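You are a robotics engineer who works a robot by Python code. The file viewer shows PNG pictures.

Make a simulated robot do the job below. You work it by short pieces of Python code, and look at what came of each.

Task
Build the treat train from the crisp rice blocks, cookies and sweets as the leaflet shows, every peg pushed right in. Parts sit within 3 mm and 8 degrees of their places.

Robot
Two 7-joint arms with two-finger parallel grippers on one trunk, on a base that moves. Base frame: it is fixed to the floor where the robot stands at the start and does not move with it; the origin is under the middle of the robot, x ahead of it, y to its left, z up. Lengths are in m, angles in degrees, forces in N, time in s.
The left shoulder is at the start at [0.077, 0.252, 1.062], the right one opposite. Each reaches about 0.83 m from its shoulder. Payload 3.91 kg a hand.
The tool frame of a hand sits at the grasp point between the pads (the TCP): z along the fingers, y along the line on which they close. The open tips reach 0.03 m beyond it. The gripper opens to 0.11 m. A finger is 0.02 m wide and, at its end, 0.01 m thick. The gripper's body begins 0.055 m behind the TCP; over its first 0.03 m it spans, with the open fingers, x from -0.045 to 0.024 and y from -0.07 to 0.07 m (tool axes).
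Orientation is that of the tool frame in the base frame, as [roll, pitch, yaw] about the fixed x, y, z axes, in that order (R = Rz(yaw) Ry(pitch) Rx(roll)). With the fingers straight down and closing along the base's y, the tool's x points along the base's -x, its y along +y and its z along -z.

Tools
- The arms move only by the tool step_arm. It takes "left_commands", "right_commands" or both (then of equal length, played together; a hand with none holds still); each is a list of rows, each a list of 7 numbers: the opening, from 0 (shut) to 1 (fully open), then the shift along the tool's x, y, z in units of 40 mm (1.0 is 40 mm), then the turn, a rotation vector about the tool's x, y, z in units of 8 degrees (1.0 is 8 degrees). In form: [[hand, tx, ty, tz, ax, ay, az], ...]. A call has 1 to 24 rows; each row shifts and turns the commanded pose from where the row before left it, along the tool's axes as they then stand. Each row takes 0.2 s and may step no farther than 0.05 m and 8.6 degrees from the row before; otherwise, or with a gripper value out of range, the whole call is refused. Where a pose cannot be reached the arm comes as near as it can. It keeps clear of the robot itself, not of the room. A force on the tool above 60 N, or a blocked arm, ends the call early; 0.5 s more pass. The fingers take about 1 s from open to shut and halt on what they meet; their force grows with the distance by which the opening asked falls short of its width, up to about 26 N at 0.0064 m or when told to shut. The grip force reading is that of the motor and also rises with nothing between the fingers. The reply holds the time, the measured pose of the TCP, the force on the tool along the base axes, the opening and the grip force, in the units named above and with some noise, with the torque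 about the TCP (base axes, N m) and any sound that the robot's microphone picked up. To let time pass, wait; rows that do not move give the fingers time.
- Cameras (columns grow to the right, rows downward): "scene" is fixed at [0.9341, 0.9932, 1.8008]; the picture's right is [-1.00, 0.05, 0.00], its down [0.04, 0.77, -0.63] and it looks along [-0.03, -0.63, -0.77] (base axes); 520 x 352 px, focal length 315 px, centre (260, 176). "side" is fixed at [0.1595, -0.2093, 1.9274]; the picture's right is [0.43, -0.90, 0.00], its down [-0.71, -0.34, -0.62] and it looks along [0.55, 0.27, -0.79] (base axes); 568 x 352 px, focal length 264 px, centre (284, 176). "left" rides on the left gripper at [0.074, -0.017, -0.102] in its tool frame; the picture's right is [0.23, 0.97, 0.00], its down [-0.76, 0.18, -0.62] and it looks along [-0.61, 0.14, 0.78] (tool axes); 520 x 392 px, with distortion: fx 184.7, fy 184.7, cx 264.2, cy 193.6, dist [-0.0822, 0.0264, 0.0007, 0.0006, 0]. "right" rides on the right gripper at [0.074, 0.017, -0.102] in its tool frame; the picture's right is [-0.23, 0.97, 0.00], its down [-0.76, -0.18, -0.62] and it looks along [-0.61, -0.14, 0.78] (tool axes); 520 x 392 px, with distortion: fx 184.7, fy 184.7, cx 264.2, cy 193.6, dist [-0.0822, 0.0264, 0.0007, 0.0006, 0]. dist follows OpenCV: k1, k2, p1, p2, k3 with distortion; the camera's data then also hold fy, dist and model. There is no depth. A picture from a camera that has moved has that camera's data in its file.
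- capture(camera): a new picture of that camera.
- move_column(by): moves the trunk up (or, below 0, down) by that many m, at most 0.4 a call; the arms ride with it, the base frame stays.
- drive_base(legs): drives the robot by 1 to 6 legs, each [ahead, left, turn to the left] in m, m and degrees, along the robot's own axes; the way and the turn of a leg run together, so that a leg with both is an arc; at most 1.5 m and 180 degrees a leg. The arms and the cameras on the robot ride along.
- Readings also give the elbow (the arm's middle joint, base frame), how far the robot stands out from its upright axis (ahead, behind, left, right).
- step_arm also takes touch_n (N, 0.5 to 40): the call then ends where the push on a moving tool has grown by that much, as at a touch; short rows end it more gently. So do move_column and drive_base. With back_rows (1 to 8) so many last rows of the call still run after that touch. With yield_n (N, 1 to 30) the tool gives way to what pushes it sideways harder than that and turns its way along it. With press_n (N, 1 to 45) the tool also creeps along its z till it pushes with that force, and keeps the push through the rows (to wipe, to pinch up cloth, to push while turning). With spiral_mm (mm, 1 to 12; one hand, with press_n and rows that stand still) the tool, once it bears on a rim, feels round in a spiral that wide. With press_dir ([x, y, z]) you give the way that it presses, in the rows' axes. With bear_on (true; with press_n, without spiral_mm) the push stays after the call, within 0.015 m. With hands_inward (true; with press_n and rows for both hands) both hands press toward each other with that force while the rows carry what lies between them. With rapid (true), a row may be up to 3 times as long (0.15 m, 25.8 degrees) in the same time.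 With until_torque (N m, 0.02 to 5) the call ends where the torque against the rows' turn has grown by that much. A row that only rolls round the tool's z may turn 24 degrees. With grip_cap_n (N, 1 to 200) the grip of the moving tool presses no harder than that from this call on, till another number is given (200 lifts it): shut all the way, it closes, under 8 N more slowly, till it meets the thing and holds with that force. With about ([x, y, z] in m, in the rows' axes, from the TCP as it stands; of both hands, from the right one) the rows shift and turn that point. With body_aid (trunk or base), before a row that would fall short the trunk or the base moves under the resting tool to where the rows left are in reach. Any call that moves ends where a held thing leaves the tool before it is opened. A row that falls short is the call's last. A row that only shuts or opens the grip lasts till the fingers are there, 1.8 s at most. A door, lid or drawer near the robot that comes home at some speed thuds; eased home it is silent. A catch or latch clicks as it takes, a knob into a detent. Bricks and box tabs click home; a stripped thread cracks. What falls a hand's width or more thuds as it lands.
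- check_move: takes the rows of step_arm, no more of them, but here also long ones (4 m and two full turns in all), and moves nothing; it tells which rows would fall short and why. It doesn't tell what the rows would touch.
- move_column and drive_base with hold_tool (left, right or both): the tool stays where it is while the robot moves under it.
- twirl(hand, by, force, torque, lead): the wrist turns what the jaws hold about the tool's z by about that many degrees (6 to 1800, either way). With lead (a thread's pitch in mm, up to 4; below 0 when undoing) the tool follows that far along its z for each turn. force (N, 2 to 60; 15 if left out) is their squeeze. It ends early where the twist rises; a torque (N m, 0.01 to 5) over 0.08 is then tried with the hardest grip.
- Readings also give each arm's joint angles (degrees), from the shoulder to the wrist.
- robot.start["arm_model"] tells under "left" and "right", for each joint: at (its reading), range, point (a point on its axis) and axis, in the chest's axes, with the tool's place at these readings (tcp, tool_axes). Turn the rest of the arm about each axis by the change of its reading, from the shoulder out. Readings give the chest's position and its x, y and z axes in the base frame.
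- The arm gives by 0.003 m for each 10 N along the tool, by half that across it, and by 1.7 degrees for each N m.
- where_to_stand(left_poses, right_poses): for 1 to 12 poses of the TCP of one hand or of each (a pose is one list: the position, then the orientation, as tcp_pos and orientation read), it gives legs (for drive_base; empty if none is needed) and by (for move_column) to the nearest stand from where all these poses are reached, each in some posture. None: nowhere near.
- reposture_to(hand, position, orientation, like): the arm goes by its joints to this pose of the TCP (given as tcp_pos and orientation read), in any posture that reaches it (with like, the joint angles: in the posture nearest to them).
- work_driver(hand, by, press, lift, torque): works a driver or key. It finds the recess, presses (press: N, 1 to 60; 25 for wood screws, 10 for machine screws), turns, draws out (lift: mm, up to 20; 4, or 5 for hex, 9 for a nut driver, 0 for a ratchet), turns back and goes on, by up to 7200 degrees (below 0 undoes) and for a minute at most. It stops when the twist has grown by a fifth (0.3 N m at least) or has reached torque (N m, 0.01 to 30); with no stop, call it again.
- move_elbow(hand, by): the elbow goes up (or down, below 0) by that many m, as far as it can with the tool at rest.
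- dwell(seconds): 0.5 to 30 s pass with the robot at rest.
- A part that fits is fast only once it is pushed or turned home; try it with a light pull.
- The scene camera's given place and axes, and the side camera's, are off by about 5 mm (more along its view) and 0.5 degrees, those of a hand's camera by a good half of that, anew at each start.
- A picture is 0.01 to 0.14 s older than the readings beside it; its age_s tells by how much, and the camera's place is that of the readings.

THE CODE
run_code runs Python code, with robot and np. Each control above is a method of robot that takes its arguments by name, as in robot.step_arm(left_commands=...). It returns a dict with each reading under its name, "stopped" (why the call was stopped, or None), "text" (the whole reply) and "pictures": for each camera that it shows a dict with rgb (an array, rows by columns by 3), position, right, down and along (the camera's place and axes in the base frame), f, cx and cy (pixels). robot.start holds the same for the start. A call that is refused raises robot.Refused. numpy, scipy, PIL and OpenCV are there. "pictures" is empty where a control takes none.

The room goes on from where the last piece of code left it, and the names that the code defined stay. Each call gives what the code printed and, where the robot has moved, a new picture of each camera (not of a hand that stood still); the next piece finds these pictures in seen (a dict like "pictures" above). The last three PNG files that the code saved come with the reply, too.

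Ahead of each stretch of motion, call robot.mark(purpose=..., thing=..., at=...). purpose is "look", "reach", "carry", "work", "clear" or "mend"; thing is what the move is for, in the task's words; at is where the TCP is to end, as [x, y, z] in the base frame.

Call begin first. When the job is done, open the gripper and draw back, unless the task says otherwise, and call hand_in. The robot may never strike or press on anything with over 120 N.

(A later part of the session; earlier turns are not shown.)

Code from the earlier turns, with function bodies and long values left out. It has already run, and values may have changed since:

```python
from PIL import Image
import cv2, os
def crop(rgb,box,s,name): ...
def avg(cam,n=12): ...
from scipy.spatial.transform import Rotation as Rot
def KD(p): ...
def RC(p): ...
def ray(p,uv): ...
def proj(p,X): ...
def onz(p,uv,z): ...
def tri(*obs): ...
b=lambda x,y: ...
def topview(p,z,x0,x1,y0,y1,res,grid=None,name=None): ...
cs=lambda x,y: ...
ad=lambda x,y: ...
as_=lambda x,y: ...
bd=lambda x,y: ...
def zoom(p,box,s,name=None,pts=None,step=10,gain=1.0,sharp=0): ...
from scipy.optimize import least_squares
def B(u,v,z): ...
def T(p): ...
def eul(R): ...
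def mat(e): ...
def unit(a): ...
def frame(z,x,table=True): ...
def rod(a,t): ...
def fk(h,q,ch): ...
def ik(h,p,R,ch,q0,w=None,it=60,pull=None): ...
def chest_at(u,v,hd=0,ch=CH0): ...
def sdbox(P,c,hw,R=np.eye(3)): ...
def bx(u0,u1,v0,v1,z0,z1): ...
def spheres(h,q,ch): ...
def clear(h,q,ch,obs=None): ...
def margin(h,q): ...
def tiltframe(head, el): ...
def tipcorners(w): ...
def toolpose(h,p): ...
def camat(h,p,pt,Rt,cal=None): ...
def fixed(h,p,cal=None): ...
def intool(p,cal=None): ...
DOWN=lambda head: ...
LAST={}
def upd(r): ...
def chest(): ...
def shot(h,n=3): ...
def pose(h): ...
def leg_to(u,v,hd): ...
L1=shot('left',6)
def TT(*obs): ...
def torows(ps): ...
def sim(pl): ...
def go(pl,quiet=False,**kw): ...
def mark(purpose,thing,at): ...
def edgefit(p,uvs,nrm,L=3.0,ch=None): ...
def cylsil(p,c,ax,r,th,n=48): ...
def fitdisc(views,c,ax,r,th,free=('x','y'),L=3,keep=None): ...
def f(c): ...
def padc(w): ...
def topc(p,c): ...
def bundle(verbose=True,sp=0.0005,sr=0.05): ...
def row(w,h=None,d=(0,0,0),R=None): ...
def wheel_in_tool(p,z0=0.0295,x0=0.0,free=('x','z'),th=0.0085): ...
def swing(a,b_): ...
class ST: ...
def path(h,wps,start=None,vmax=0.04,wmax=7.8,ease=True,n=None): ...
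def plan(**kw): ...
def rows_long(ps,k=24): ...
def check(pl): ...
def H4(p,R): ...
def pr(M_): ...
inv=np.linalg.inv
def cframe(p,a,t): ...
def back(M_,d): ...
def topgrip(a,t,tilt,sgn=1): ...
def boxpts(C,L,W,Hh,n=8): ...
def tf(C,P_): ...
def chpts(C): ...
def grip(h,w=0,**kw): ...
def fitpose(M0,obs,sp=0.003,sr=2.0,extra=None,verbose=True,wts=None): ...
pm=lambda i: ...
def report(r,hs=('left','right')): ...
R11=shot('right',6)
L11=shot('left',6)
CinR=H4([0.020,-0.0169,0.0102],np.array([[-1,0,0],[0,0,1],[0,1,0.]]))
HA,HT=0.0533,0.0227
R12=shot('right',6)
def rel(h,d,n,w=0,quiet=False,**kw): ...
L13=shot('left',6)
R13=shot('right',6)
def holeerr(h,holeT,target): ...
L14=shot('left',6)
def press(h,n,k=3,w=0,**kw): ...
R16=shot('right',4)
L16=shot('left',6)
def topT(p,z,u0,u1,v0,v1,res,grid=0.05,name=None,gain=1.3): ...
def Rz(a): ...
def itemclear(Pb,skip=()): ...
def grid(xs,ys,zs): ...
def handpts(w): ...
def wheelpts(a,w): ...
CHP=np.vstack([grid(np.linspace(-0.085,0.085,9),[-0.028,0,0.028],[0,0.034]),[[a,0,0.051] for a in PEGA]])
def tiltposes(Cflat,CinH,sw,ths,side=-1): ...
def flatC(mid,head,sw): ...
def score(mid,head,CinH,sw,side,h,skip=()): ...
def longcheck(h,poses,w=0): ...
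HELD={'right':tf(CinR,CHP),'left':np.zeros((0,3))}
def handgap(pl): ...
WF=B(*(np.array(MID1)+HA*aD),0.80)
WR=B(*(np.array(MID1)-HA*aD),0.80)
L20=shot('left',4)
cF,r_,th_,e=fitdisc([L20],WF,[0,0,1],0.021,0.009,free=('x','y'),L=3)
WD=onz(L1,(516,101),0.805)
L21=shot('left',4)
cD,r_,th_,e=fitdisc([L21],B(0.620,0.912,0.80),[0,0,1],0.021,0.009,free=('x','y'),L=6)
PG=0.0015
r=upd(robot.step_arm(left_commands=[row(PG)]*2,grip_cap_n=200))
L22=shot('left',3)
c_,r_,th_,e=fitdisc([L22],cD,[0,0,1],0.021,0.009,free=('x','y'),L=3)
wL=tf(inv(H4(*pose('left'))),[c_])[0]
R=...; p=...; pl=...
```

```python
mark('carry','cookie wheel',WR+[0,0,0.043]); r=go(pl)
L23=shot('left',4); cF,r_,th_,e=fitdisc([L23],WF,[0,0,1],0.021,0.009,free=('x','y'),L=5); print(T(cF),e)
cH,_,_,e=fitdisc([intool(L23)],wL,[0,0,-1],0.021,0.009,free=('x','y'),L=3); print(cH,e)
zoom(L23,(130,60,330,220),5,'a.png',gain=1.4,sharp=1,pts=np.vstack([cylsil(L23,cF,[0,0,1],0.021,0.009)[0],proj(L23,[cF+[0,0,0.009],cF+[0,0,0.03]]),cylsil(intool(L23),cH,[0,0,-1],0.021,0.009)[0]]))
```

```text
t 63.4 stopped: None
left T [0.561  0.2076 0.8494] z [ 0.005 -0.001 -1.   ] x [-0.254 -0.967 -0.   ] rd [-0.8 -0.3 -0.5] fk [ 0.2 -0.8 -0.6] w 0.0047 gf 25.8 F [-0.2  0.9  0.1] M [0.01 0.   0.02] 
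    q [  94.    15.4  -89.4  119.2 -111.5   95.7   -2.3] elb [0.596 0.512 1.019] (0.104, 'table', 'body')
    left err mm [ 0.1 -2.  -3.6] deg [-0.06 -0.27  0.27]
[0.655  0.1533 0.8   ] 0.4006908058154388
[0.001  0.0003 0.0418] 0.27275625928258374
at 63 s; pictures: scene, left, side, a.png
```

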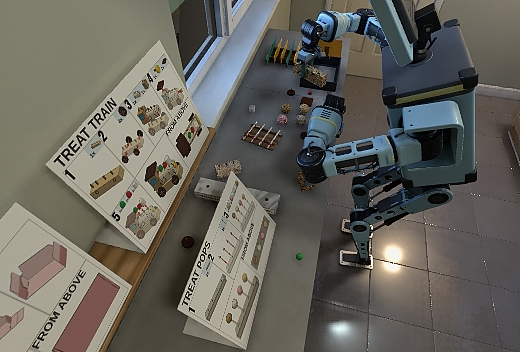

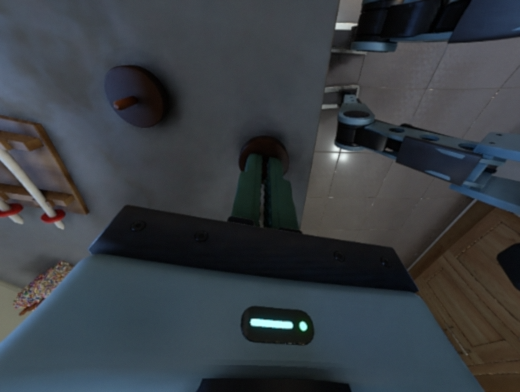

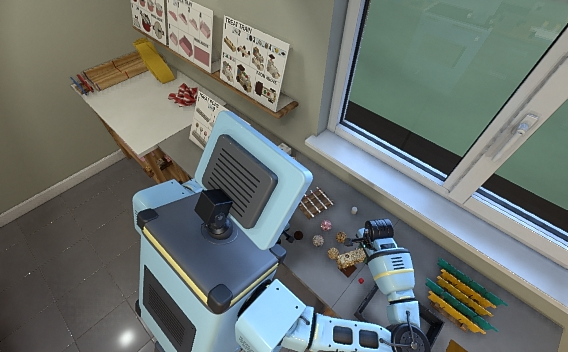

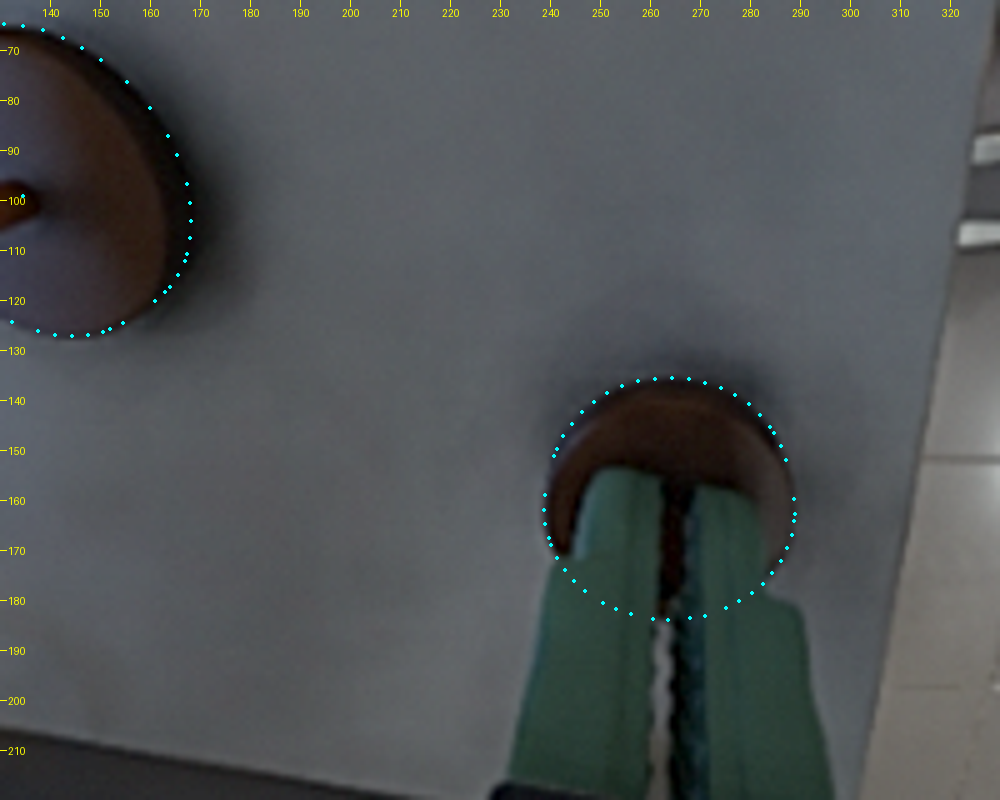

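```python
r=rel('left',B(0.0003,0,-0.0068),2,w=PG)
L24=shot('left',4)
for z0 in(0.80,0.8015,0.803):
    cF,r_,th_,e=fitdisc([L24],B(0.654,0.154,z0),[0,0,1],0.021,0.009,free=('x','y','r','th'),L=4)
    cR,r2,th2,e2=fitdisc([L24],B(0.561,0.2065,z0),[0,0,1],0.021,0.009,free=('x','y','r'),L=3)
    print(z0,T(cF),round(r_,4),round(th_,4),round(e,2),T(cR),round(r2,4),round(e2,2),'spacing',round(np.linalg.norm(cF-cR),4))
```

```text
t 64.3 stopped: None
left T [0.563  0.2086 0.8434] z [ 0.    -0.002 -1.   ] x [-0.253 -0.967  0.002] rd [-2.1 -0.4 -0.2] fk [-0.9 -1.3 -0. ] w 0.0047 gf 26.5 F [ 0.   0.  -0.5] M [ 0.01  0.01 -0.01] 
    q [  93.5   15.6  -89.8  118.8 -112.2   95.2   -2.7] elb [0.595 0.514 1.017] (0.098, 'table', 'body')
0.8 [0.6515 0.1526 0.8   ] 0.0204 0.0148 0.27 [0.5626 0.2088 0.8   ] 0.0215 0.14 spacing 0.1052
0.8015 [0.6547 0.1534 0.8015] 0.0211 0.0087 0.25 [0.5625 0.208  0.8015] 0.0213 0.15 spacing 0.1071
0.803 [0.6537 0.1532 0.803 ] 0.0209 0.0086 0.24 [0.5625 0.2072 0.803 ] 0.0211 0.14 spacing 0.106
at 64 s; pictures: scene, left, side
```

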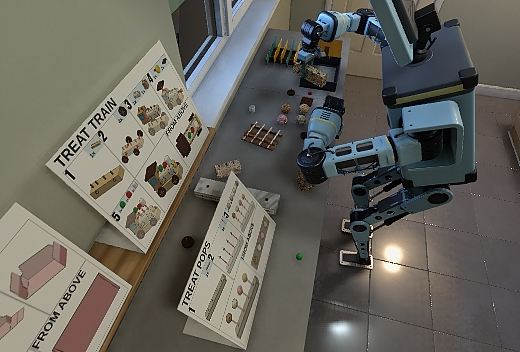

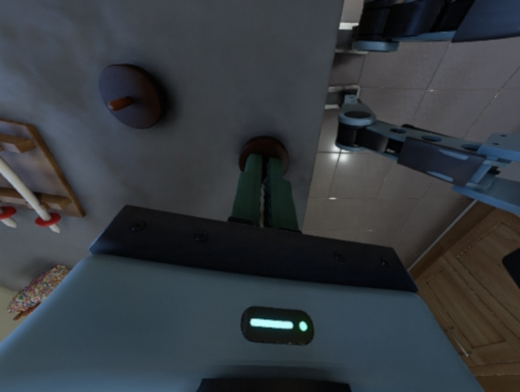

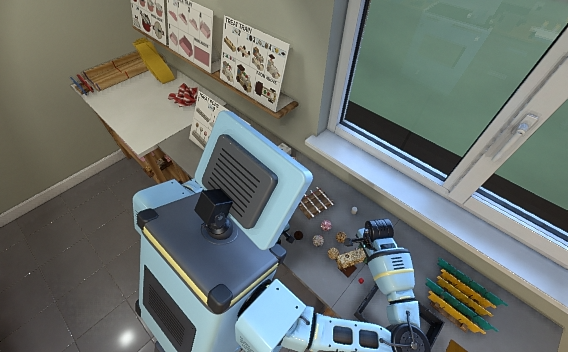

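```python
p,R=pose('left')
LW=(B(0.70,0.385,1.0),frame([0,-1,-0.15],[1,0,0]))
mark('clear','cookie wheel',LW[0])
r=upd(robot.step_arm(left_commands=[row(PG,d=[0,0,-0.0006],R=R),row(0.022)])); report(r,['left'])
L25=shot('left',4); HELD['left']=np.zeros((0,3))
cF=fitdisc([L25],B(0.654,0.154,0.802),[0,0,1],0.021,0.009)[0]; cR=fitdisc([L25],B(0.5625,0.2075,0.802),[0,0,1],0.021,0.009)[0]; print(T(cF),T(cR),np.linalg.norm(cF-cR))
def flatfrom(cF,cR,sw):
    d=T(cF-cR); return flatC(T((cF+cR)/2)[:2],np.degrees(np.arctan2(d[1],d[0])),sw)
TF=flatfrom(cF,cR,1)@inv(CinR); pF,RF=pr(TF)
p,R=pose('left')
pl=plan(left=[(p+[0,0,0.045],R,0.022),(*LW,0.056)],right=[(pF+RF@[-0.015,-0.08,-0.06],RF,0)])
check(pl); g=handgap(pl)
```

```text
t 65.3 stopped: None
left T [0.5611 0.2095 0.8432] z [ 0.002 -0.    -1.   ] x [-0.253 -0.967 -0.   ] rd [-0.4 -1.4 -1.1] fk [ 0.9 -2.2 -1. ] w 0.0219 gf 0.1 F [ 0.3  0.2 -0.6] M [0. 0. 0.] 
    q [  93.4   15.6  -89.9  118.7 -112.3   95.1   -2.8] elb [0.598 0.516 1.016] (0.097, 'table', 'body')
[0.6531 0.1545 0.802 ] [0.5608 0.208  0.802 ] 0.10670723657296109
left 20 rows; q [ 59.  54. -33. 105. -45.  61.  19.] err 0.0 elb [0.43 0.71 0.98] (0.057, 'leaflet', 'wrist')
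right 20 rows; q [ 101.   35.  -83.  129. -101.   96.  -57.] err 0.0 elb [ 0.58 -0.22  1.07] (0.163, 'table', 'body')
every row is in reach
hand gap 0.145 items (0.0294, 'ball')
at 65 s; pictures: scene, left, side
```

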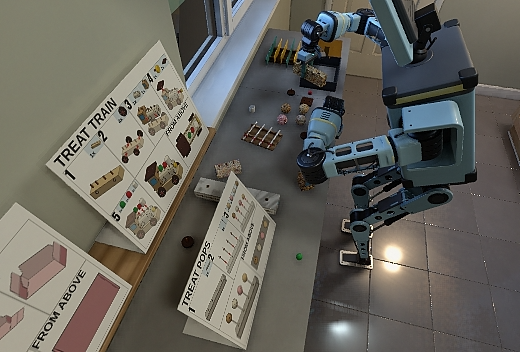

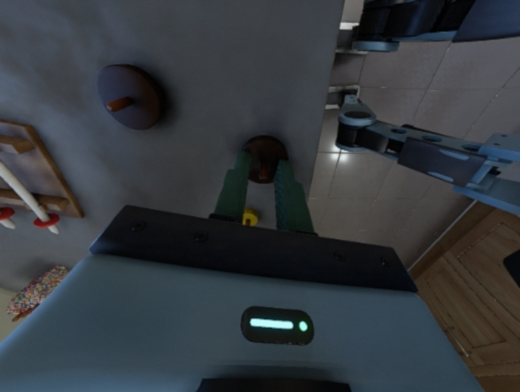

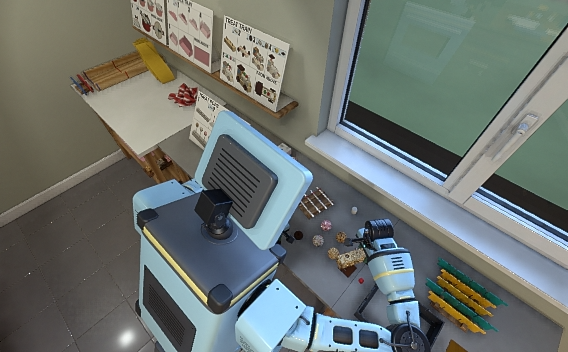

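```python
LW=(B(0.685,0.375,1.0),frame([0,-1,-0.2],[1,0,0]))
pl=plan(left=[(p+[0,0,0.045],R,0.022),(*LW,0.056)],right=[(pF+RF@[-0.015,-0.08,-0.06],RF,0)])
mark('carry','chassis onto two cookie wheels',pF); r=go(pl)
def best(h):
    """mean of camera, reading and joint model"""
    p,R=pose(h); pf=fk(h,np.array(LAST[h+'_joint angles']),chest())[0]
    return (p+np.array(LAST[h+'_tcp_pos'])+pf)/3+[0,0,0.0004],R
def shotb(h,n=4):
    q=avg(h,n); return camat(h,q,*best(h))
R26=shotb('right',6)
cF,_,_,e1=fitdisc([R26],B(0.654,0.1545,0.8005),[0,0,1],0.021,0.009,L=4); cR,_,_,e2=fitdisc([R26],B(0.561,0.208,0.8005),[0,0,1],0.021,0.009,L=4); cL,rl,tl,e3=fitdisc([R26],B(0.579,0.277,0.8005),[0,0,1],0.0097,0.0095,L=4)
print(T(cF),T(cR),np.linalg.norm(cF-cR),T(cL),e1,e2,e3)
zoom(R26,(140,0,480,230),3.5,'a.png',gain=1.4,sharp=1,pts=np.vstack([cylsil(R26,c,[0,0,1],r_,0.009,24)[0] for c,r_ in((cF,0.021),(cR,0.021),(cL,0.0097))]+[proj(R26,[c+[0,0,0.03] for c in(cF,cR,cL)]),proj(intool(R26),chpts(CinR))]))
```

```text
t 69.8 stopped: None
left T [0.685  0.3755 0.998 ] z [-0.004 -0.98  -0.198] x [ 1.    -0.005  0.008] rd [-0.4 -1.   0.6] fk [ 1.2 -1.2  1.1] w 0.0559 gf 0.1 F [ 0.3 -0.5 -0.2] M [-0.03 -0.01  0.01] 
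    q [ 58.4  54.7 -33.6 109.1 -48.5  59.4  21.9] elb [0.424 0.716 0.983] (0.075, 'leaflet', 'wrist')
right T [0.5933 0.0906 0.9081] z [ 0.001  0.    -1.   ] x [-0.866  0.5   -0.   ] rd [ 0.7 -1.2  0.2] fk [ 2.3 -2.1  0.2] w 0.0337 gf 26.2 F [ 0.4 -0.2 -2.1] M [-0.03  0.    0.03] 
    q [ 100.4   35.1  -82.5  128.5 -101.3   96.7  -57.8] elb [ 0.576 -0.217  1.067] (0.163, 'table', 'body')
    left err mm [ 0.   0.5 -2. ] deg [ 0.09 -0.46 -0.31]
    right err mm [-0.9  1.1 -0.1] deg [ 0.01 -0.03  0.08]
code16:9: RuntimeWarning: invalid value encountered in scalar divide
  lo,hi=max(i-3,0),min(i+4,len(ss)); w=np.maximum(d[lo:hi]-0.6*d[i],0); s=(w*ss[lo:hi]).sum()/w.sum(); out.append([*(np.array(uv)+s*np.array(n)),d[i]])
Traceback (most recent call last):
  File "code57", line 12, in <module>
    cF,_,_,e1=fitdisc([R26],B(0.654,0.1545,0.8005),[0,0,1],0.021,0.009,L=4); cR,_,_,e2=fitdisc([R26],B(0.561,0.208,0.8005),[0,0,1],0.021,0.009,L=4); cL,rl,tl,e3=fitdisc([R26],B(0.579,0.277,0.8005),[0,0,1],0.0097,0.0095,L=4)
                                                                                       ~~~~~~~^^^^^^^^^^^^^^^^^^^^^^^^^^^^^^^^^^^^^^^^^^^^^^^^^^^^^
  File "code16", line 27, in fitdisc
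    s=least_squares(f,[x[k] for k in free],x_scale=1e-3,loss='cauchy',f_scale=0.3,diff_step=None); x.update(dict(zip(free,s.x)))
ValueError: Residuals are not finite in the initial point.
at 70 s; pictures: scene, right, left, side
```

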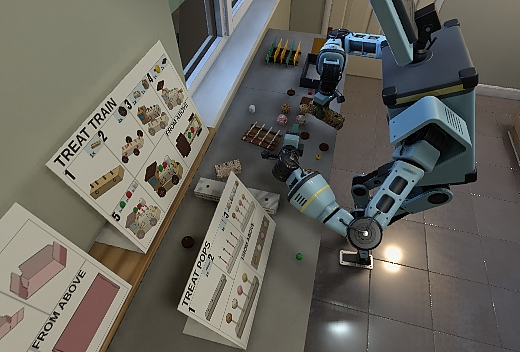

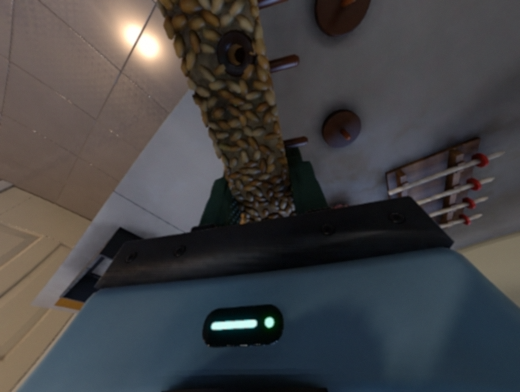

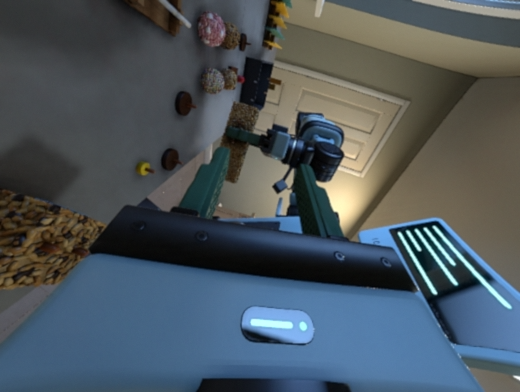

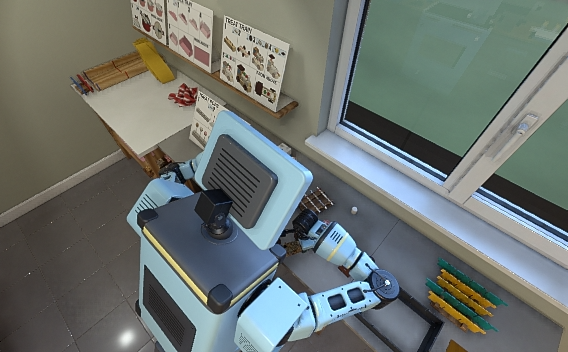

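```python
def fitdisc(views,c,ax,r,th,free=('x','y'),L=3,keep=None):
    x=dict(x=c[0],y=c[1],z=c[2],r=r,th=th)
    for it in range(3):
        E=[]
        for p in views:
            uv,N=cylsil(p,np.array([x['x'],x['y'],x['z']]),ax,x['r'],x['th']); ok=(uv[:,0]>3)&(uv[:,0]<517)&(uv[:,1]>3)&(uv[:,1]<389)
            if keep is not None: ok&=keep(uv,N)
            E.append((edgefit(p,uv[ok],N[ok],L if it==0 else 2),N[ok],ok))
        def f(v):
            y=dict(x); y.update(dict(zip(free,v))); o=[]
            for p,(e,N,ok) in zip(views,E):
                uv,_=cylsil(p,np.array([y['x'],y['y'],y['z']]),ax,y['r'],y['th']); o.append(((uv[ok]-e[:,:2])*N).sum(1))
            return np.nan_to_num(np.concatenate(o))
        s=least_squares(f,[x[k] for k in free],x_scale=1e-3,loss='cauchy',f_scale=0.3); x.update(dict(zip(free,s.x)))
    return np.array([x['x'],x['y'],x['z']]),x['r'],x['th'],float(np.median(np.abs(s.fun)))
cF,_,_,e1=fitdisc([R26],B(0.654,0.1545,0.8008),[0,0,1],0.021,0.009,L=4); cR,_,_,e2=fitdisc([R26],B(0.561,0.208,0.8008),[0,0,1],0.021,0.009,L=4)
print(T(cF),T(cR),np.linalg.norm(cF-cR),e1,e2)
zoom(R26,(200,0,400,160),6,'a.png',gain=1.5,sharp=1,pts=np.vstack([cylsil(R26,c,[0,0,1],0.021,0.009,24)[0] for c in(cF,cR)]+[proj(R26,[c+[0,0,z] for c in(cF,cR) for z in(0.009,0.03)]),proj(intool(R26),chpts(CinR))]))
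t_=intool(R26); print('hole',onz(t_,(236.3,53.8),-0.0168))
```

```text
[0.6535 0.1551 0.8008] [0.5603 0.2084 0.8008] 0.10733268269426505 0.10007018884064153 0.12460048345619862
hole [ 0.0736  0.0063 -0.0168]
at 70 s; pictures: a.png
```

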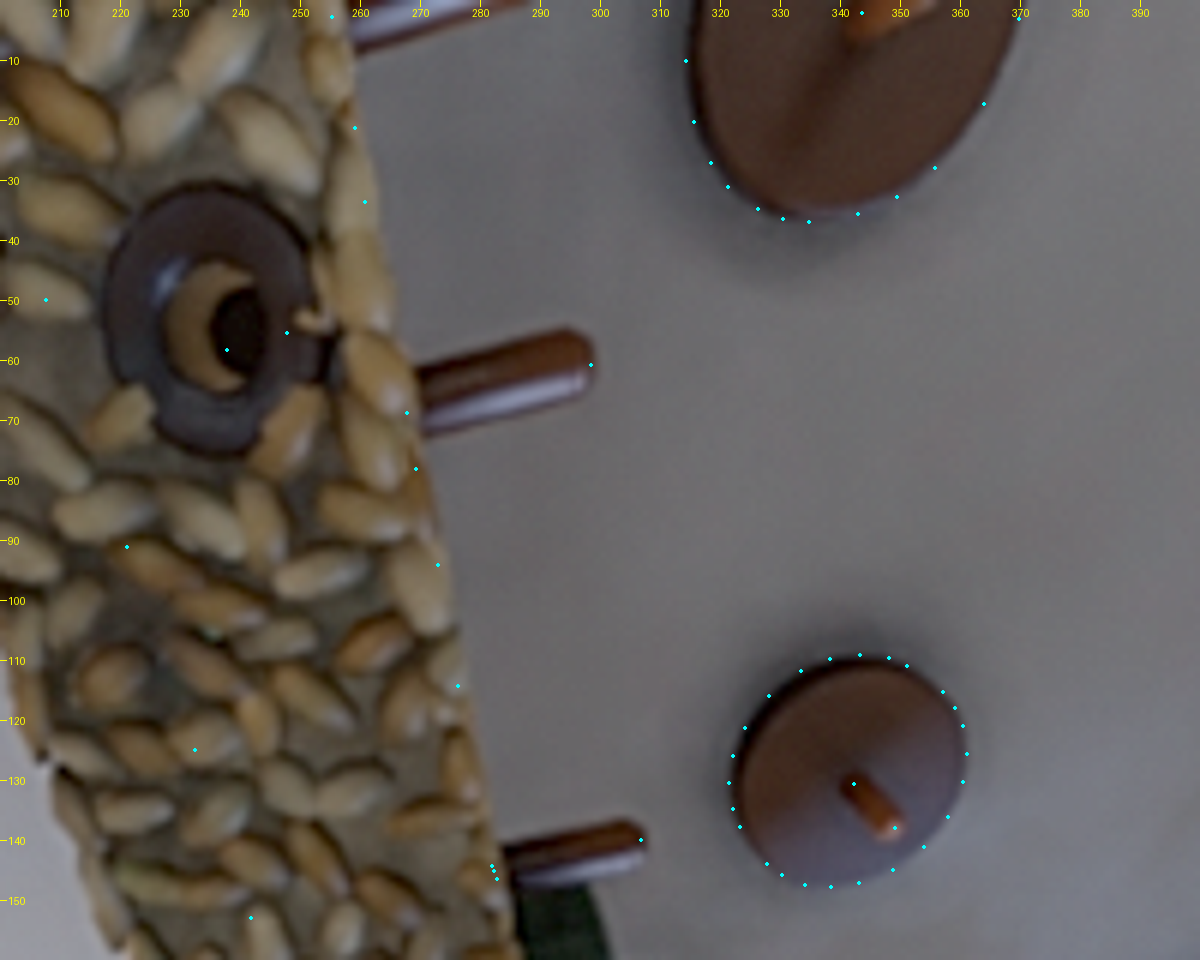

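```python
def hp(rgb):
    g=cv2.cvtColor(rgb,cv2.COLOR_RGB2GRAY).astype(np.float32); g=np.log(g+5); d=cv2.GaussianBlur(g,(0,0),0.8)-cv2.GaussianBlur(g,(0,0),5); return d/np.sqrt(cv2.GaussianBlur(d*d,(0,0),9)+1e-4)
def samp(img,uv): return cv2.remap(img,(uv[:,0]-0.5).astype(np.float32)[None],(uv[:,1]-0.5).astype(np.float32)[None],cv2.INTER_LINEAR)[0]
def slip(pa,pb,Pt,free=(0,1,2,3,4,5),feat=None):
    """rigid motion (tool frame) of surface points Pt between two pictures of the same hand"""
    from scipy.optimize import minimize
    fa=feat or (lambda p:hp(p['rgb'])); A,Bb=fa(pa),fa(pb); ta,tb=intool(pa),intool(pb); ua=proj(ta,Pt); ok=(ua[:,1]>6)&(ua[:,1]<212); Pt=Pt[ok]; va=samp(A,ua[ok])
    def Mx(x): v=np.zeros(6); v[list(free)]=x; return H4(v[:3]*1e-3,Rot.from_rotvec(v[3:],degrees=True).as_matrix())
    f=lambda x:-np.corrcoef(va,samp(Bb,proj(tb,tf(Mx(x),Pt))))[0,1]
    s=minimize(f,np.zeros(len(free)),method='Powell',options=dict(xtol=0.02,ftol=1e-5)); print('slip',s.x.round(2),'ncc',round(-s.fun,3)); return Mx(s.x)
face=grid(np.arange(-0.012,0.09,0.001),np.arange(-0.014,0.0145,0.001),[-0.0178])
chroma=lambda p:(lambda g:cv2.GaussianBlur(g,(0,0),0.8)-cv2.GaussianBlur(g,(0,0),6))(np.log((p['rgb'][...,0]+5.)/(p['rgb'][...,2]+5.)).astype(np.float32))
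for a_,b_ in((R11,R12),(R12,R13),(R13,R16),(R12,R26),(R13,R26)): D=slip(a_,b_,face,free=(0,2,4))
D=slip(R13,R26,face)
```

```text
slip [ 0.13 -0.24  0.56] ncc 0.647
slip [-0.15 -0.15 -0.02] ncc 0.872
slip [ 0.04 -0.31 -1.68] ncc 0.934
slip [-0.15  0.01 -1.65] ncc 0.752
slip [ 0.    0.09 -1.67] ncc 0.842
slip [ 0.13  0.16  0.07  0.44 -1.25 -0.03] ncc 0.856
at 70 s; pictures: none, as the robot has not moved
```

```python
CinR=H4([0,0,0],Rot.from_rotvec([0,-1.67,0],degrees=True).as_matrix())@CinR
HELD['right']=tf(CinR,CHP)
def plan(**kw):
    o={k:kw.pop(k) for k in('vmax','wmax','ease') if k in kw}; st={h:best(h) for h in kw}
    pl={h:path(h,w,start=st[h],**o) for h,w in kw.items()}
    while len({len(v) for v in pl.values()})>1:
        N=max(len(v) for v in pl.values())-1
        pl={h:(v if len(v)-1==N else path(h,kw[h],start=st[h],n=N,**o)) for h,v in pl.items()}
    return pl
def go(pl,quiet=False,**kw):
    rows={h:torows(ps) for h,ps in pl.items()}; N=len(next(iter(rows.values()))); k=int(np.ceil(N/24)); ed=np.linspace(0,N,k+1).round().astype(int)
    for a,b_ in zip(ed[:-1],ed[1:]):
        r=upd(robot.step_arm(**{h+'_commands':v[a:b_] for h,v in rows.items()},**kw))
        if r['stopped']: break
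    if not quiet:
        report(r,list(pl))
        for h,ps in pl.items():
            p,R=best(h); print('   ',h,'err mm',(T(p-ps[-1][0])*1000).round(1),'deg',T(Rot.from_matrix(R@ps[-1][1].T).as_rotvec(degrees=True)).round(2))
    return r
CF1=flatfrom(cF,cR,1); TF=CF1@inv(CinR); pF,RF=pr(TF)
def holes_now(h,CinH,sw,targets):
    Cn=H4(*best(h))@CinH; Hs=tf(Cn,[[HA,sw*0.028,HT],[-HA,sw*0.028,HT]])
    for hh,t in zip(Hs,targets): print('   hole-peg mm',(T(hh-t)*1000).round(1))
    return Hs
r=go(plan(right=[(pF+[0,0,0.038],RF,0),(pF+[0,0,0.0255],RF,0)],vmax=0.03))
holes_now('right',CinR,1,(cF,cR))
R27=shotb('right');L27=shotb('left',6)
Cn=H4(*best('right'))@CinR
zoom(L27,(140,70,240,190),9,'a.png',gain=1.5,sharp=1,pts=np.vstack([cylsil(L27,c,[0,0,1],0.021,0.009,16)[0] for c in(cF,cR)]+[proj(L27,chpts(Cn))]))
```

```text
t 71.3 stopped: None
right T [0.6222 0.1664 0.8733] z [-0.021  0.019 -1.   ] x [-0.868  0.496  0.028] rd [-0.1  0.6 -0.9] fk [ 0.5 -0.4 -0.4] w 0.0337 gf 26.1 F [ 0.5  0.4 -0.5] M [ 0.01 -0.01  0.01] 
    q [  97.9   21.5  -85.2  113.5 -105.2   93.7  -59.3] elb [ 0.601 -0.147  1.046] (0.127, 'table', 'body')
    right err mm [ 1.  -0.4 -0.4] deg [ 0.23 -0.24  0.03]
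   hole-peg mm [ 0.8 -0.  34.4]
   hole-peg mm [ 1.4 -0.4 34.2]
at 71 s; pictures: scene, right, side, a.png
```

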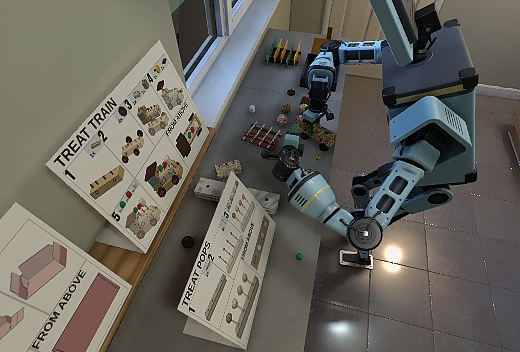

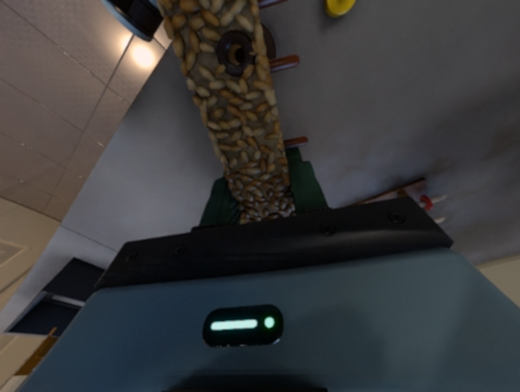

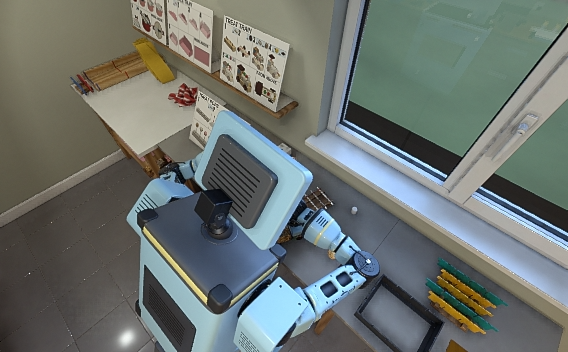

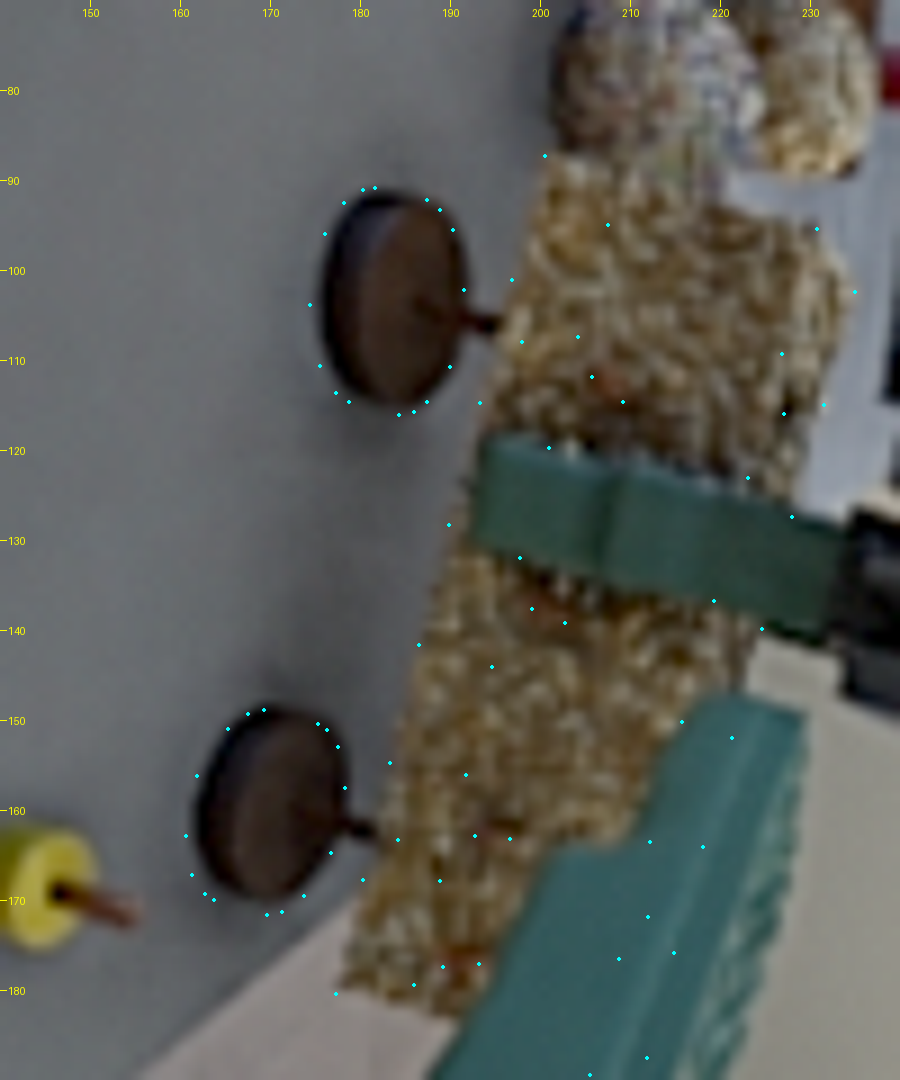

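```python
c2,_,_,e=fitdisc([R27],cR,[0,0,1],0.021,0.009,L=2.5,keep=lambda uv,N:(N[:,0]>0.45)&(uv[:,1]<55)); print(T(c2-cR)*1000,e)
zoom(R27,(230,0,370,90),9,'a.png',gain=1.7,sharp=1,pts=np.vstack([cylsil(R27,cR,[0,0,1],0.021,0.009,48)[0],cylsil(R27,B(0.5785,0.2768,0.8008),[0,0,1],0.0097,0.0095,24)[0]]))
```

```text
[-0.0179 -0.3791  0.    ] 0.05131214271468777
at 71 s; pictures: a.png
```

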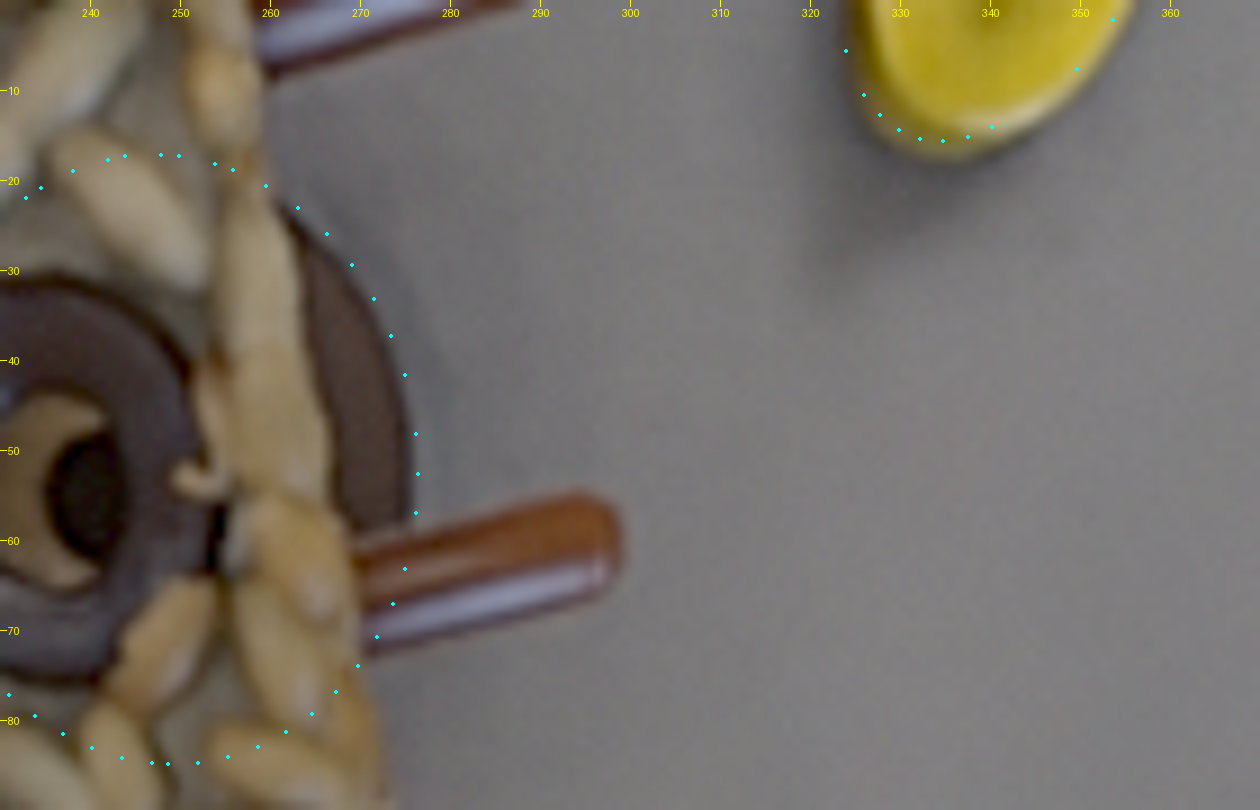

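```python
mark('work','two cookie wheels',pF)
p,R=pose('right')
r=upd(robot.step_arm(right_commands=[row(0,d=B(-0.0011,-0.0002,-0.0005),R=R)]+[row(0,d=[0,0,-0.002],R=R)]*4)); report(r,['right'])
holes_now('right',CinR,1,(cF,cR))
L28=shotb('left',6)
for c in(cF,cR):
    a=fitdisc([L27],c,[0,0,1],0.021,0.009,keep=lambda uv,N:N[:,0]<0.5)[0]; b_=fitdisc([L28],c,[0,0,1],0.021,0.009,keep=lambda uv,N:N[:,0]<0.5)[0]; print('wheel moved',(T(b_-a)*1000).round(1))
```

```text
t 72.4 stopped: None
right T [0.6203 0.166  0.8689] z [-0.011  0.017 -1.   ] x [-0.867  0.499  0.018] rd [ 0.4  1.8 -1.7] fk [-0.2  2.3 -0.8] w 0.0337 gf 26.1 F [-1.6  0.1  9.5] M [-0.18 -0.28 -0.08] 
    q [  97.5   21.3  -85.8  113.6 -106.3   93.5  -59. ] elb [ 0.6   -0.141  1.043] (0.122, 'table', 'body')
   hole-peg mm [-0.8  0.7 29.9]
   hole-peg mm [-0.   0.6 28.7]
wheel moved [-0.5 -0.3  0. ]
wheel moved [-1.8 -0.3  0. ]
at 72 s; pictures: scene, right, side
```

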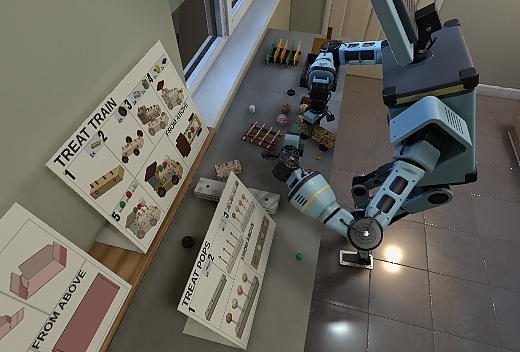

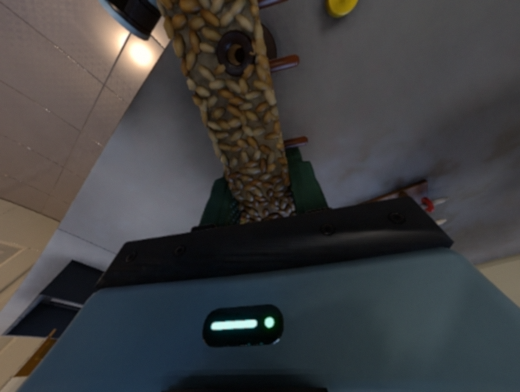

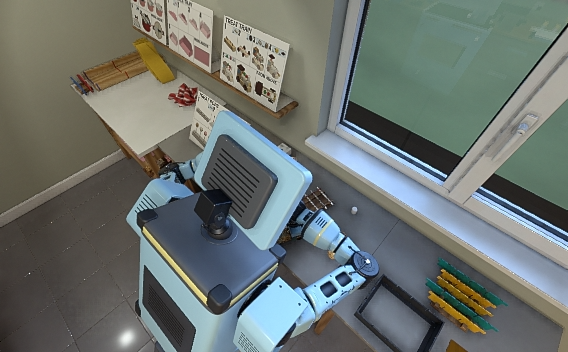

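```python
R28=shotb('right')
def lampref(p): return fitdisc([p],B(0.5785,0.2768,0.8008),[0,0,1],0.0102,0.0095,L=3)[0]
for nm,p,cs in(('L11',L11,[B(0.602,0.136,0.8008)]),('L13',L13,[B(0.602,0.136,0.8008)]),('L14',L14,[B(0.602,0.136,0.8008)]),('L16',L16,[B(0.602,0.136,0.8008)]),('L27',L27,[cF,cR]),('L28',L28,[cF,cR])):
    l=lampref(p); print(nm,'lamp',T(l),[(T(fitdisc([p],c,[0,0,1],0.021,0.009,keep=lambda uv,N:N[:,0]<0.5)[0]-l)*1000).round(1) for c in cs])
c3,_,_,e=fitdisc([R28],cR,[0,0,1],0.021,0.009,L=2.5,keep=lambda uv,N:(N[:,0]>0.45)&(uv[:,1]<55)); Cn=H4(*best('right'))@CinR
print('rear wheel in C',tf(inv(Cn),[c3]),e, 'front (unmoved) in C',tf(inv(Cn),[cF]))
D=slip(R27,R28,face,free=(0,2,4))
a=zoom(L28,(170,80,240,130),14,gain=1.5,sharp=1.5,pts=np.vstack([cylsil(L28,cF,[0,0,1],0.021,0.009,16)[0],proj(L28,[cF+[0,0,z] for z in(0.009,0.02,0.03)]),proj(L28,chpts(Cn))]))
b_=zoom(L28,(155,140,225,190),14,gain=1.5,sharp=1.5,pts=np.vstack([cylsil(L28,cR,[0,0,1],0.021,0.009,16)[0],proj(L28,[cR+[0,0,z] for z in(0.009,0.02,0.03)]),proj(L28,chpts(Cn))]))
Image.fromarray(np.vstack([a,b_])).save('a.png')
```

```text
L11 lamp [0.5804 0.2754 0.8008] [array([  21.8, -139.7,    0. ])]
L13 lamp [0.5805 0.2756 0.8008] [array([  21.9, -140.2,    0. ])]
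L14 lamp [0.5804 0.2755 0.8008] [array([  20.5, -140.2,    0. ])]
L16 lamp [0.5796 0.2754 0.8008] [array([  21.2, -140.4,    0. ])]
L27 lamp [0.58   0.275  0.8008] [array([  73.4, -122.6,    0. ]), array([-19.1, -69.4,   0. ])]
L28 lamp [0.5784 0.2746 0.8008] [array([  74.5, -122.5,    0. ]), array([-19.2, -69.3,   0. ])]
rear wheel in C [[-0.0536  0.0567  0.0219]] 0.11852241449371238 front (unmoved) in C [[0.054  0.0579 0.0222]]
slip [0. 0. 0.] ncc 0.988
at 72 s; pictures: a.png
```

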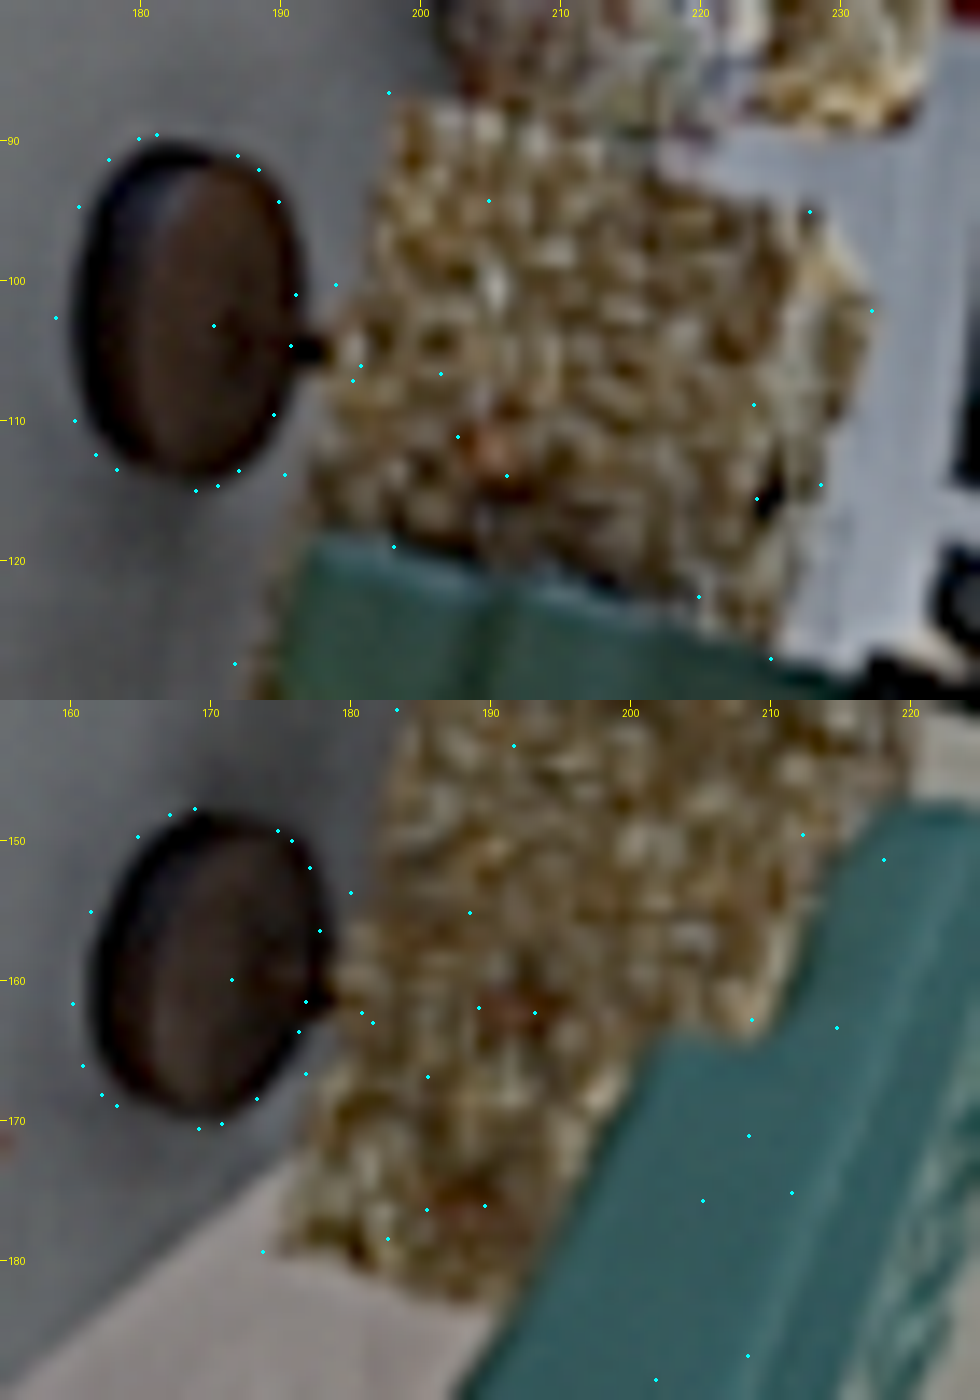

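```python
def rowR(w,d,rv,R): return [float(np.clip(w/0.11,0,1))]+[float(t) for t in R.T@np.array(d,float)/0.04]+[float(t) for t in R.T@np.array(rv,float)/8]
p,R=best('right'); aB,tB=CF1[:3,0],CF1[:3,2]; up_axis=np.cross(aB,[0,0,1])   # positive: front goes up
# turning about the TCP moves the holes (38 mm below) forward by 0.66 mm per degree
r=upd(robot.step_arm(right_commands=[rowR(0,np.array([0,0,0.0035])-0.0013*aB,2*up_axis,R),rowR(0,0.0016*aB-0.0008*tB,[0,0,0],R)])); report(r,['right'])
holes_now('right',CinR,1,(cF,cR))
R29=shotb('right');L29=shotb('left',6); Cn=H4(*best('right'))@CinR
c3,_,_,e=fitdisc([R29],cR,[0,0,1],0.021,0.009,L=2.5,keep=lambda uv,N:(N[:,0]>0.45)&(uv[:,1]<55)); print('rear wheel in C',tf(inv(Cn),[c3+[0,0,0.03]]),e)
l=lampref(L29); print([(T(fitdisc([L29],c,[0,0,1],0.021,0.009,keep=lambda uv,N:N[:,0]<0.5)[0]-l)*1000).round(1) for c in(cF,cR)])
```

```text
t 73.2 stopped: None
right T [0.6201 0.1661 0.8689] z [ 0.008  0.    -1.   ] x [-0.868  0.497 -0.006] rd [ 0.4 -0.1 -1.1] fk [ 1.   0.2 -0.1] w 0.0337 gf 25.8 F [-0.2  0.8 -0.8] M [-0.04 -0.05  0.01] 
    q [  97.9   21.   -86.3  114.2 -107.2   94.2  -58. ] elb [ 0.6   -0.142  1.046] (0.124, 'table', 'body')
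   hole-peg mm [ 0.2 -1.  31.1]
   hole-peg mm [ 0.9 -1.4 27.3]
rear wheel in C [[-0.053   0.0253  0.0233]] 0.05219386783704749
[array([  74.6, -123.1,    0. ]), array([-18. , -70.1,   0. ])]
at 73 s; pictures: scene, side
```

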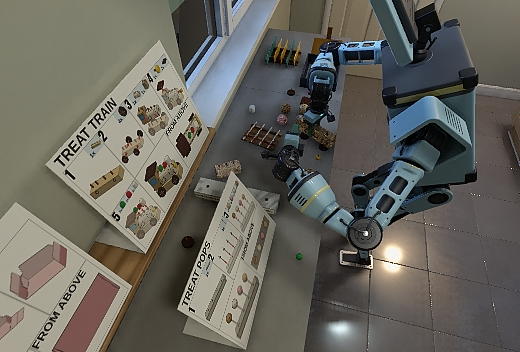

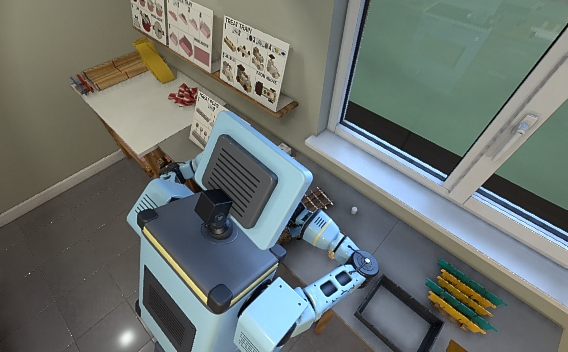

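```python
def track(pa,pb,c,hw=(10,14)):
    A=cv2.cvtColor(pa['rgb'],cv2.COLOR_RGB2GRAY).astype(np.float32);Bb=cv2.cvtColor(pb['rgb'],cv2.COLOR_RGB2GRAY).astype(np.float32)
    g=grid(np.arange(-hw[0],hw[0]+.1,1),np.arange(-hw[1],hw[1]+.1,1),[0])[:,:2]+c; va=samp(A,g)
    from scipy.optimize import minimize
    s=minimize(lambda x:-np.corrcoef(va,samp(Bb,g+x))[0,1],[0,0],method='Nelder-Mead',options=dict(initial_simplex=[[0,0],[1,0],[0,1]],xatol=0.01,fatol=1e-6)); return s.x.round(2)
for nm,c,hw in(('front',(179,103),(7,14)),('rear',(166,159),(7,13)),('lamp',(145,169),(9,9)),('pink',(210,27),(14,16)),('rack',(175,12),(16,10))):
    print(nm,track(L27,L28,np.array(c),hw),track(L27,L29,np.array(c),hw))
J=np.array([proj(L27,cF+B(0.001,0,0))-proj(L27,cF),proj(L27,cF+B(0,0.001,0))-proj(L27,cF),proj(L27,cF+B(0,0,0.001))-proj(L27,cF)]); print('px per mm u,v,z',J.round(2).tolist())
Image.fromarray(np.vstack([zoom(p,(170,85,240,125),11,gain=1.6,sharp=1.5) for p in(L27,L28,L29)])).save('a.png')
```

```text
front [-0.25 -0.83] [-0.12 -0.4 ]
rear [-0.16 -0.45] [ 0.04 -0.78]
lamp [-0.1  -0.24] [-0.16  0.05]
pink [-0.01 -0.35] [-0.02 -0.05]
rack [-0.01 -0.64] [ 0.04 -0.15]
px per mm u,v,z [[-0.02, -0.56], [-0.31, 0.1], [0.5, 0.13]]
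at 73 s; pictures: a.png
```

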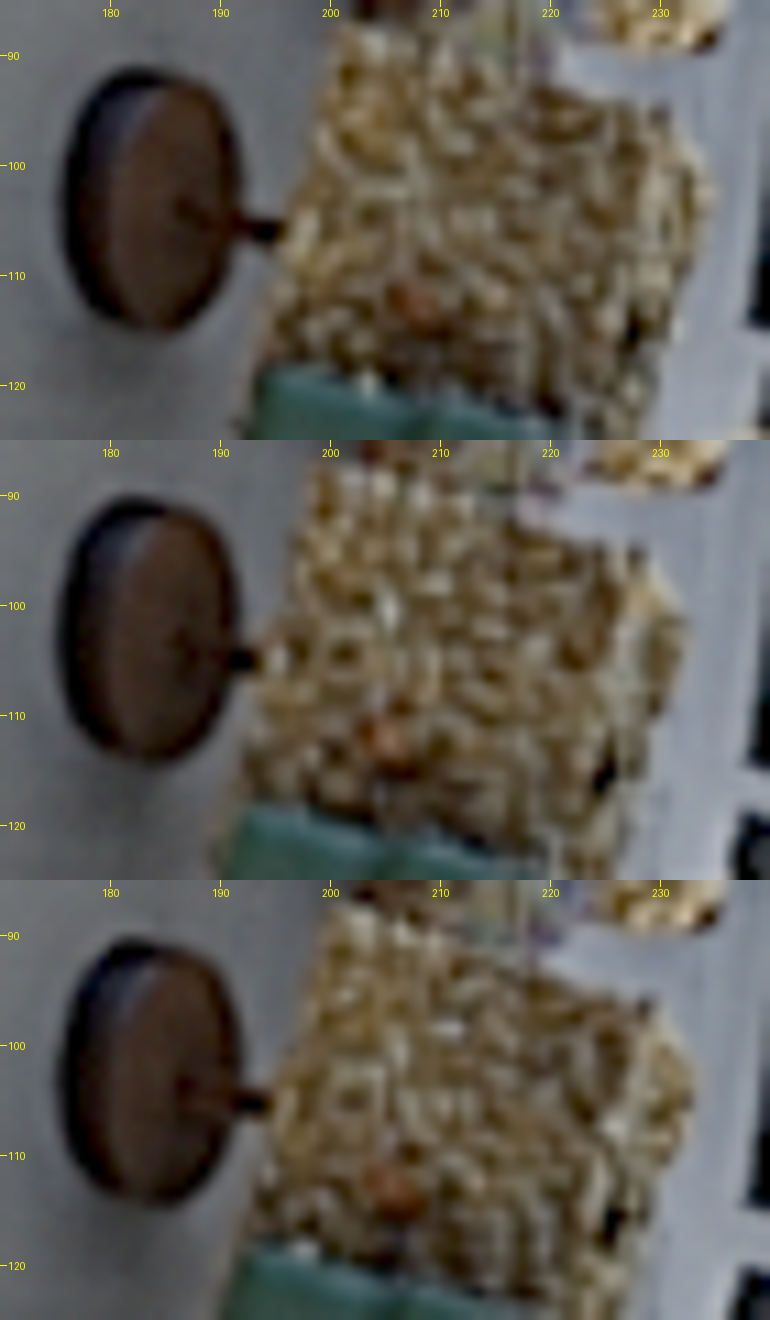

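```python
p,R=best('right')
r=upd(robot.step_arm(right_commands=[rowR(0,0.0012*aB+0.0005*tB,[0,0,0],R),rowR(0,[0,0,-0.002],[0,0,0],R),rowR(0,[0,0,-0.002],[0,0,0],R)])); report(r,['right'])
holes_now('right',CinR,1,(cF,cR))
L30=shotb('left',6)
for nm,c,hw in(('front',(179,103),(7,14)),('rear',(166,159),(7,13)),('lamp',(145,169),(9,9)),('pink',(210,27),(14,16))): print(nm,track(L27,L30,np.array(c),hw))
```

```text
t 74.1 stopped: None
right T [0.622  0.1661 0.8638] z [ 0.008 -0.001 -1.   ] x [-0.867  0.498 -0.007] rd [0.3 0.5 0.1] fk [ 1.8 -0.4  0.2] w 0.0337 gf 25.6 F [ 0.4 -0.3 -1.4] M [ 0.02 -0.04 -0.01] 
    q [  97.6   21.1  -86.7  113.6 -107.8   93.7  -58.5] elb [ 0.598 -0.142  1.041] (0.119, 'table', 'body')
   hole-peg mm [ 2.2 -1.1 26.5]
   hole-peg mm [ 3.  -1.3 22.7]
front [-0.02 -0.41]
rear [ 0.34 -1.77]
lamp [-0.08  0.04]
pink [0.02 0.01]
at 74 s; pictures: scene, right, side
```

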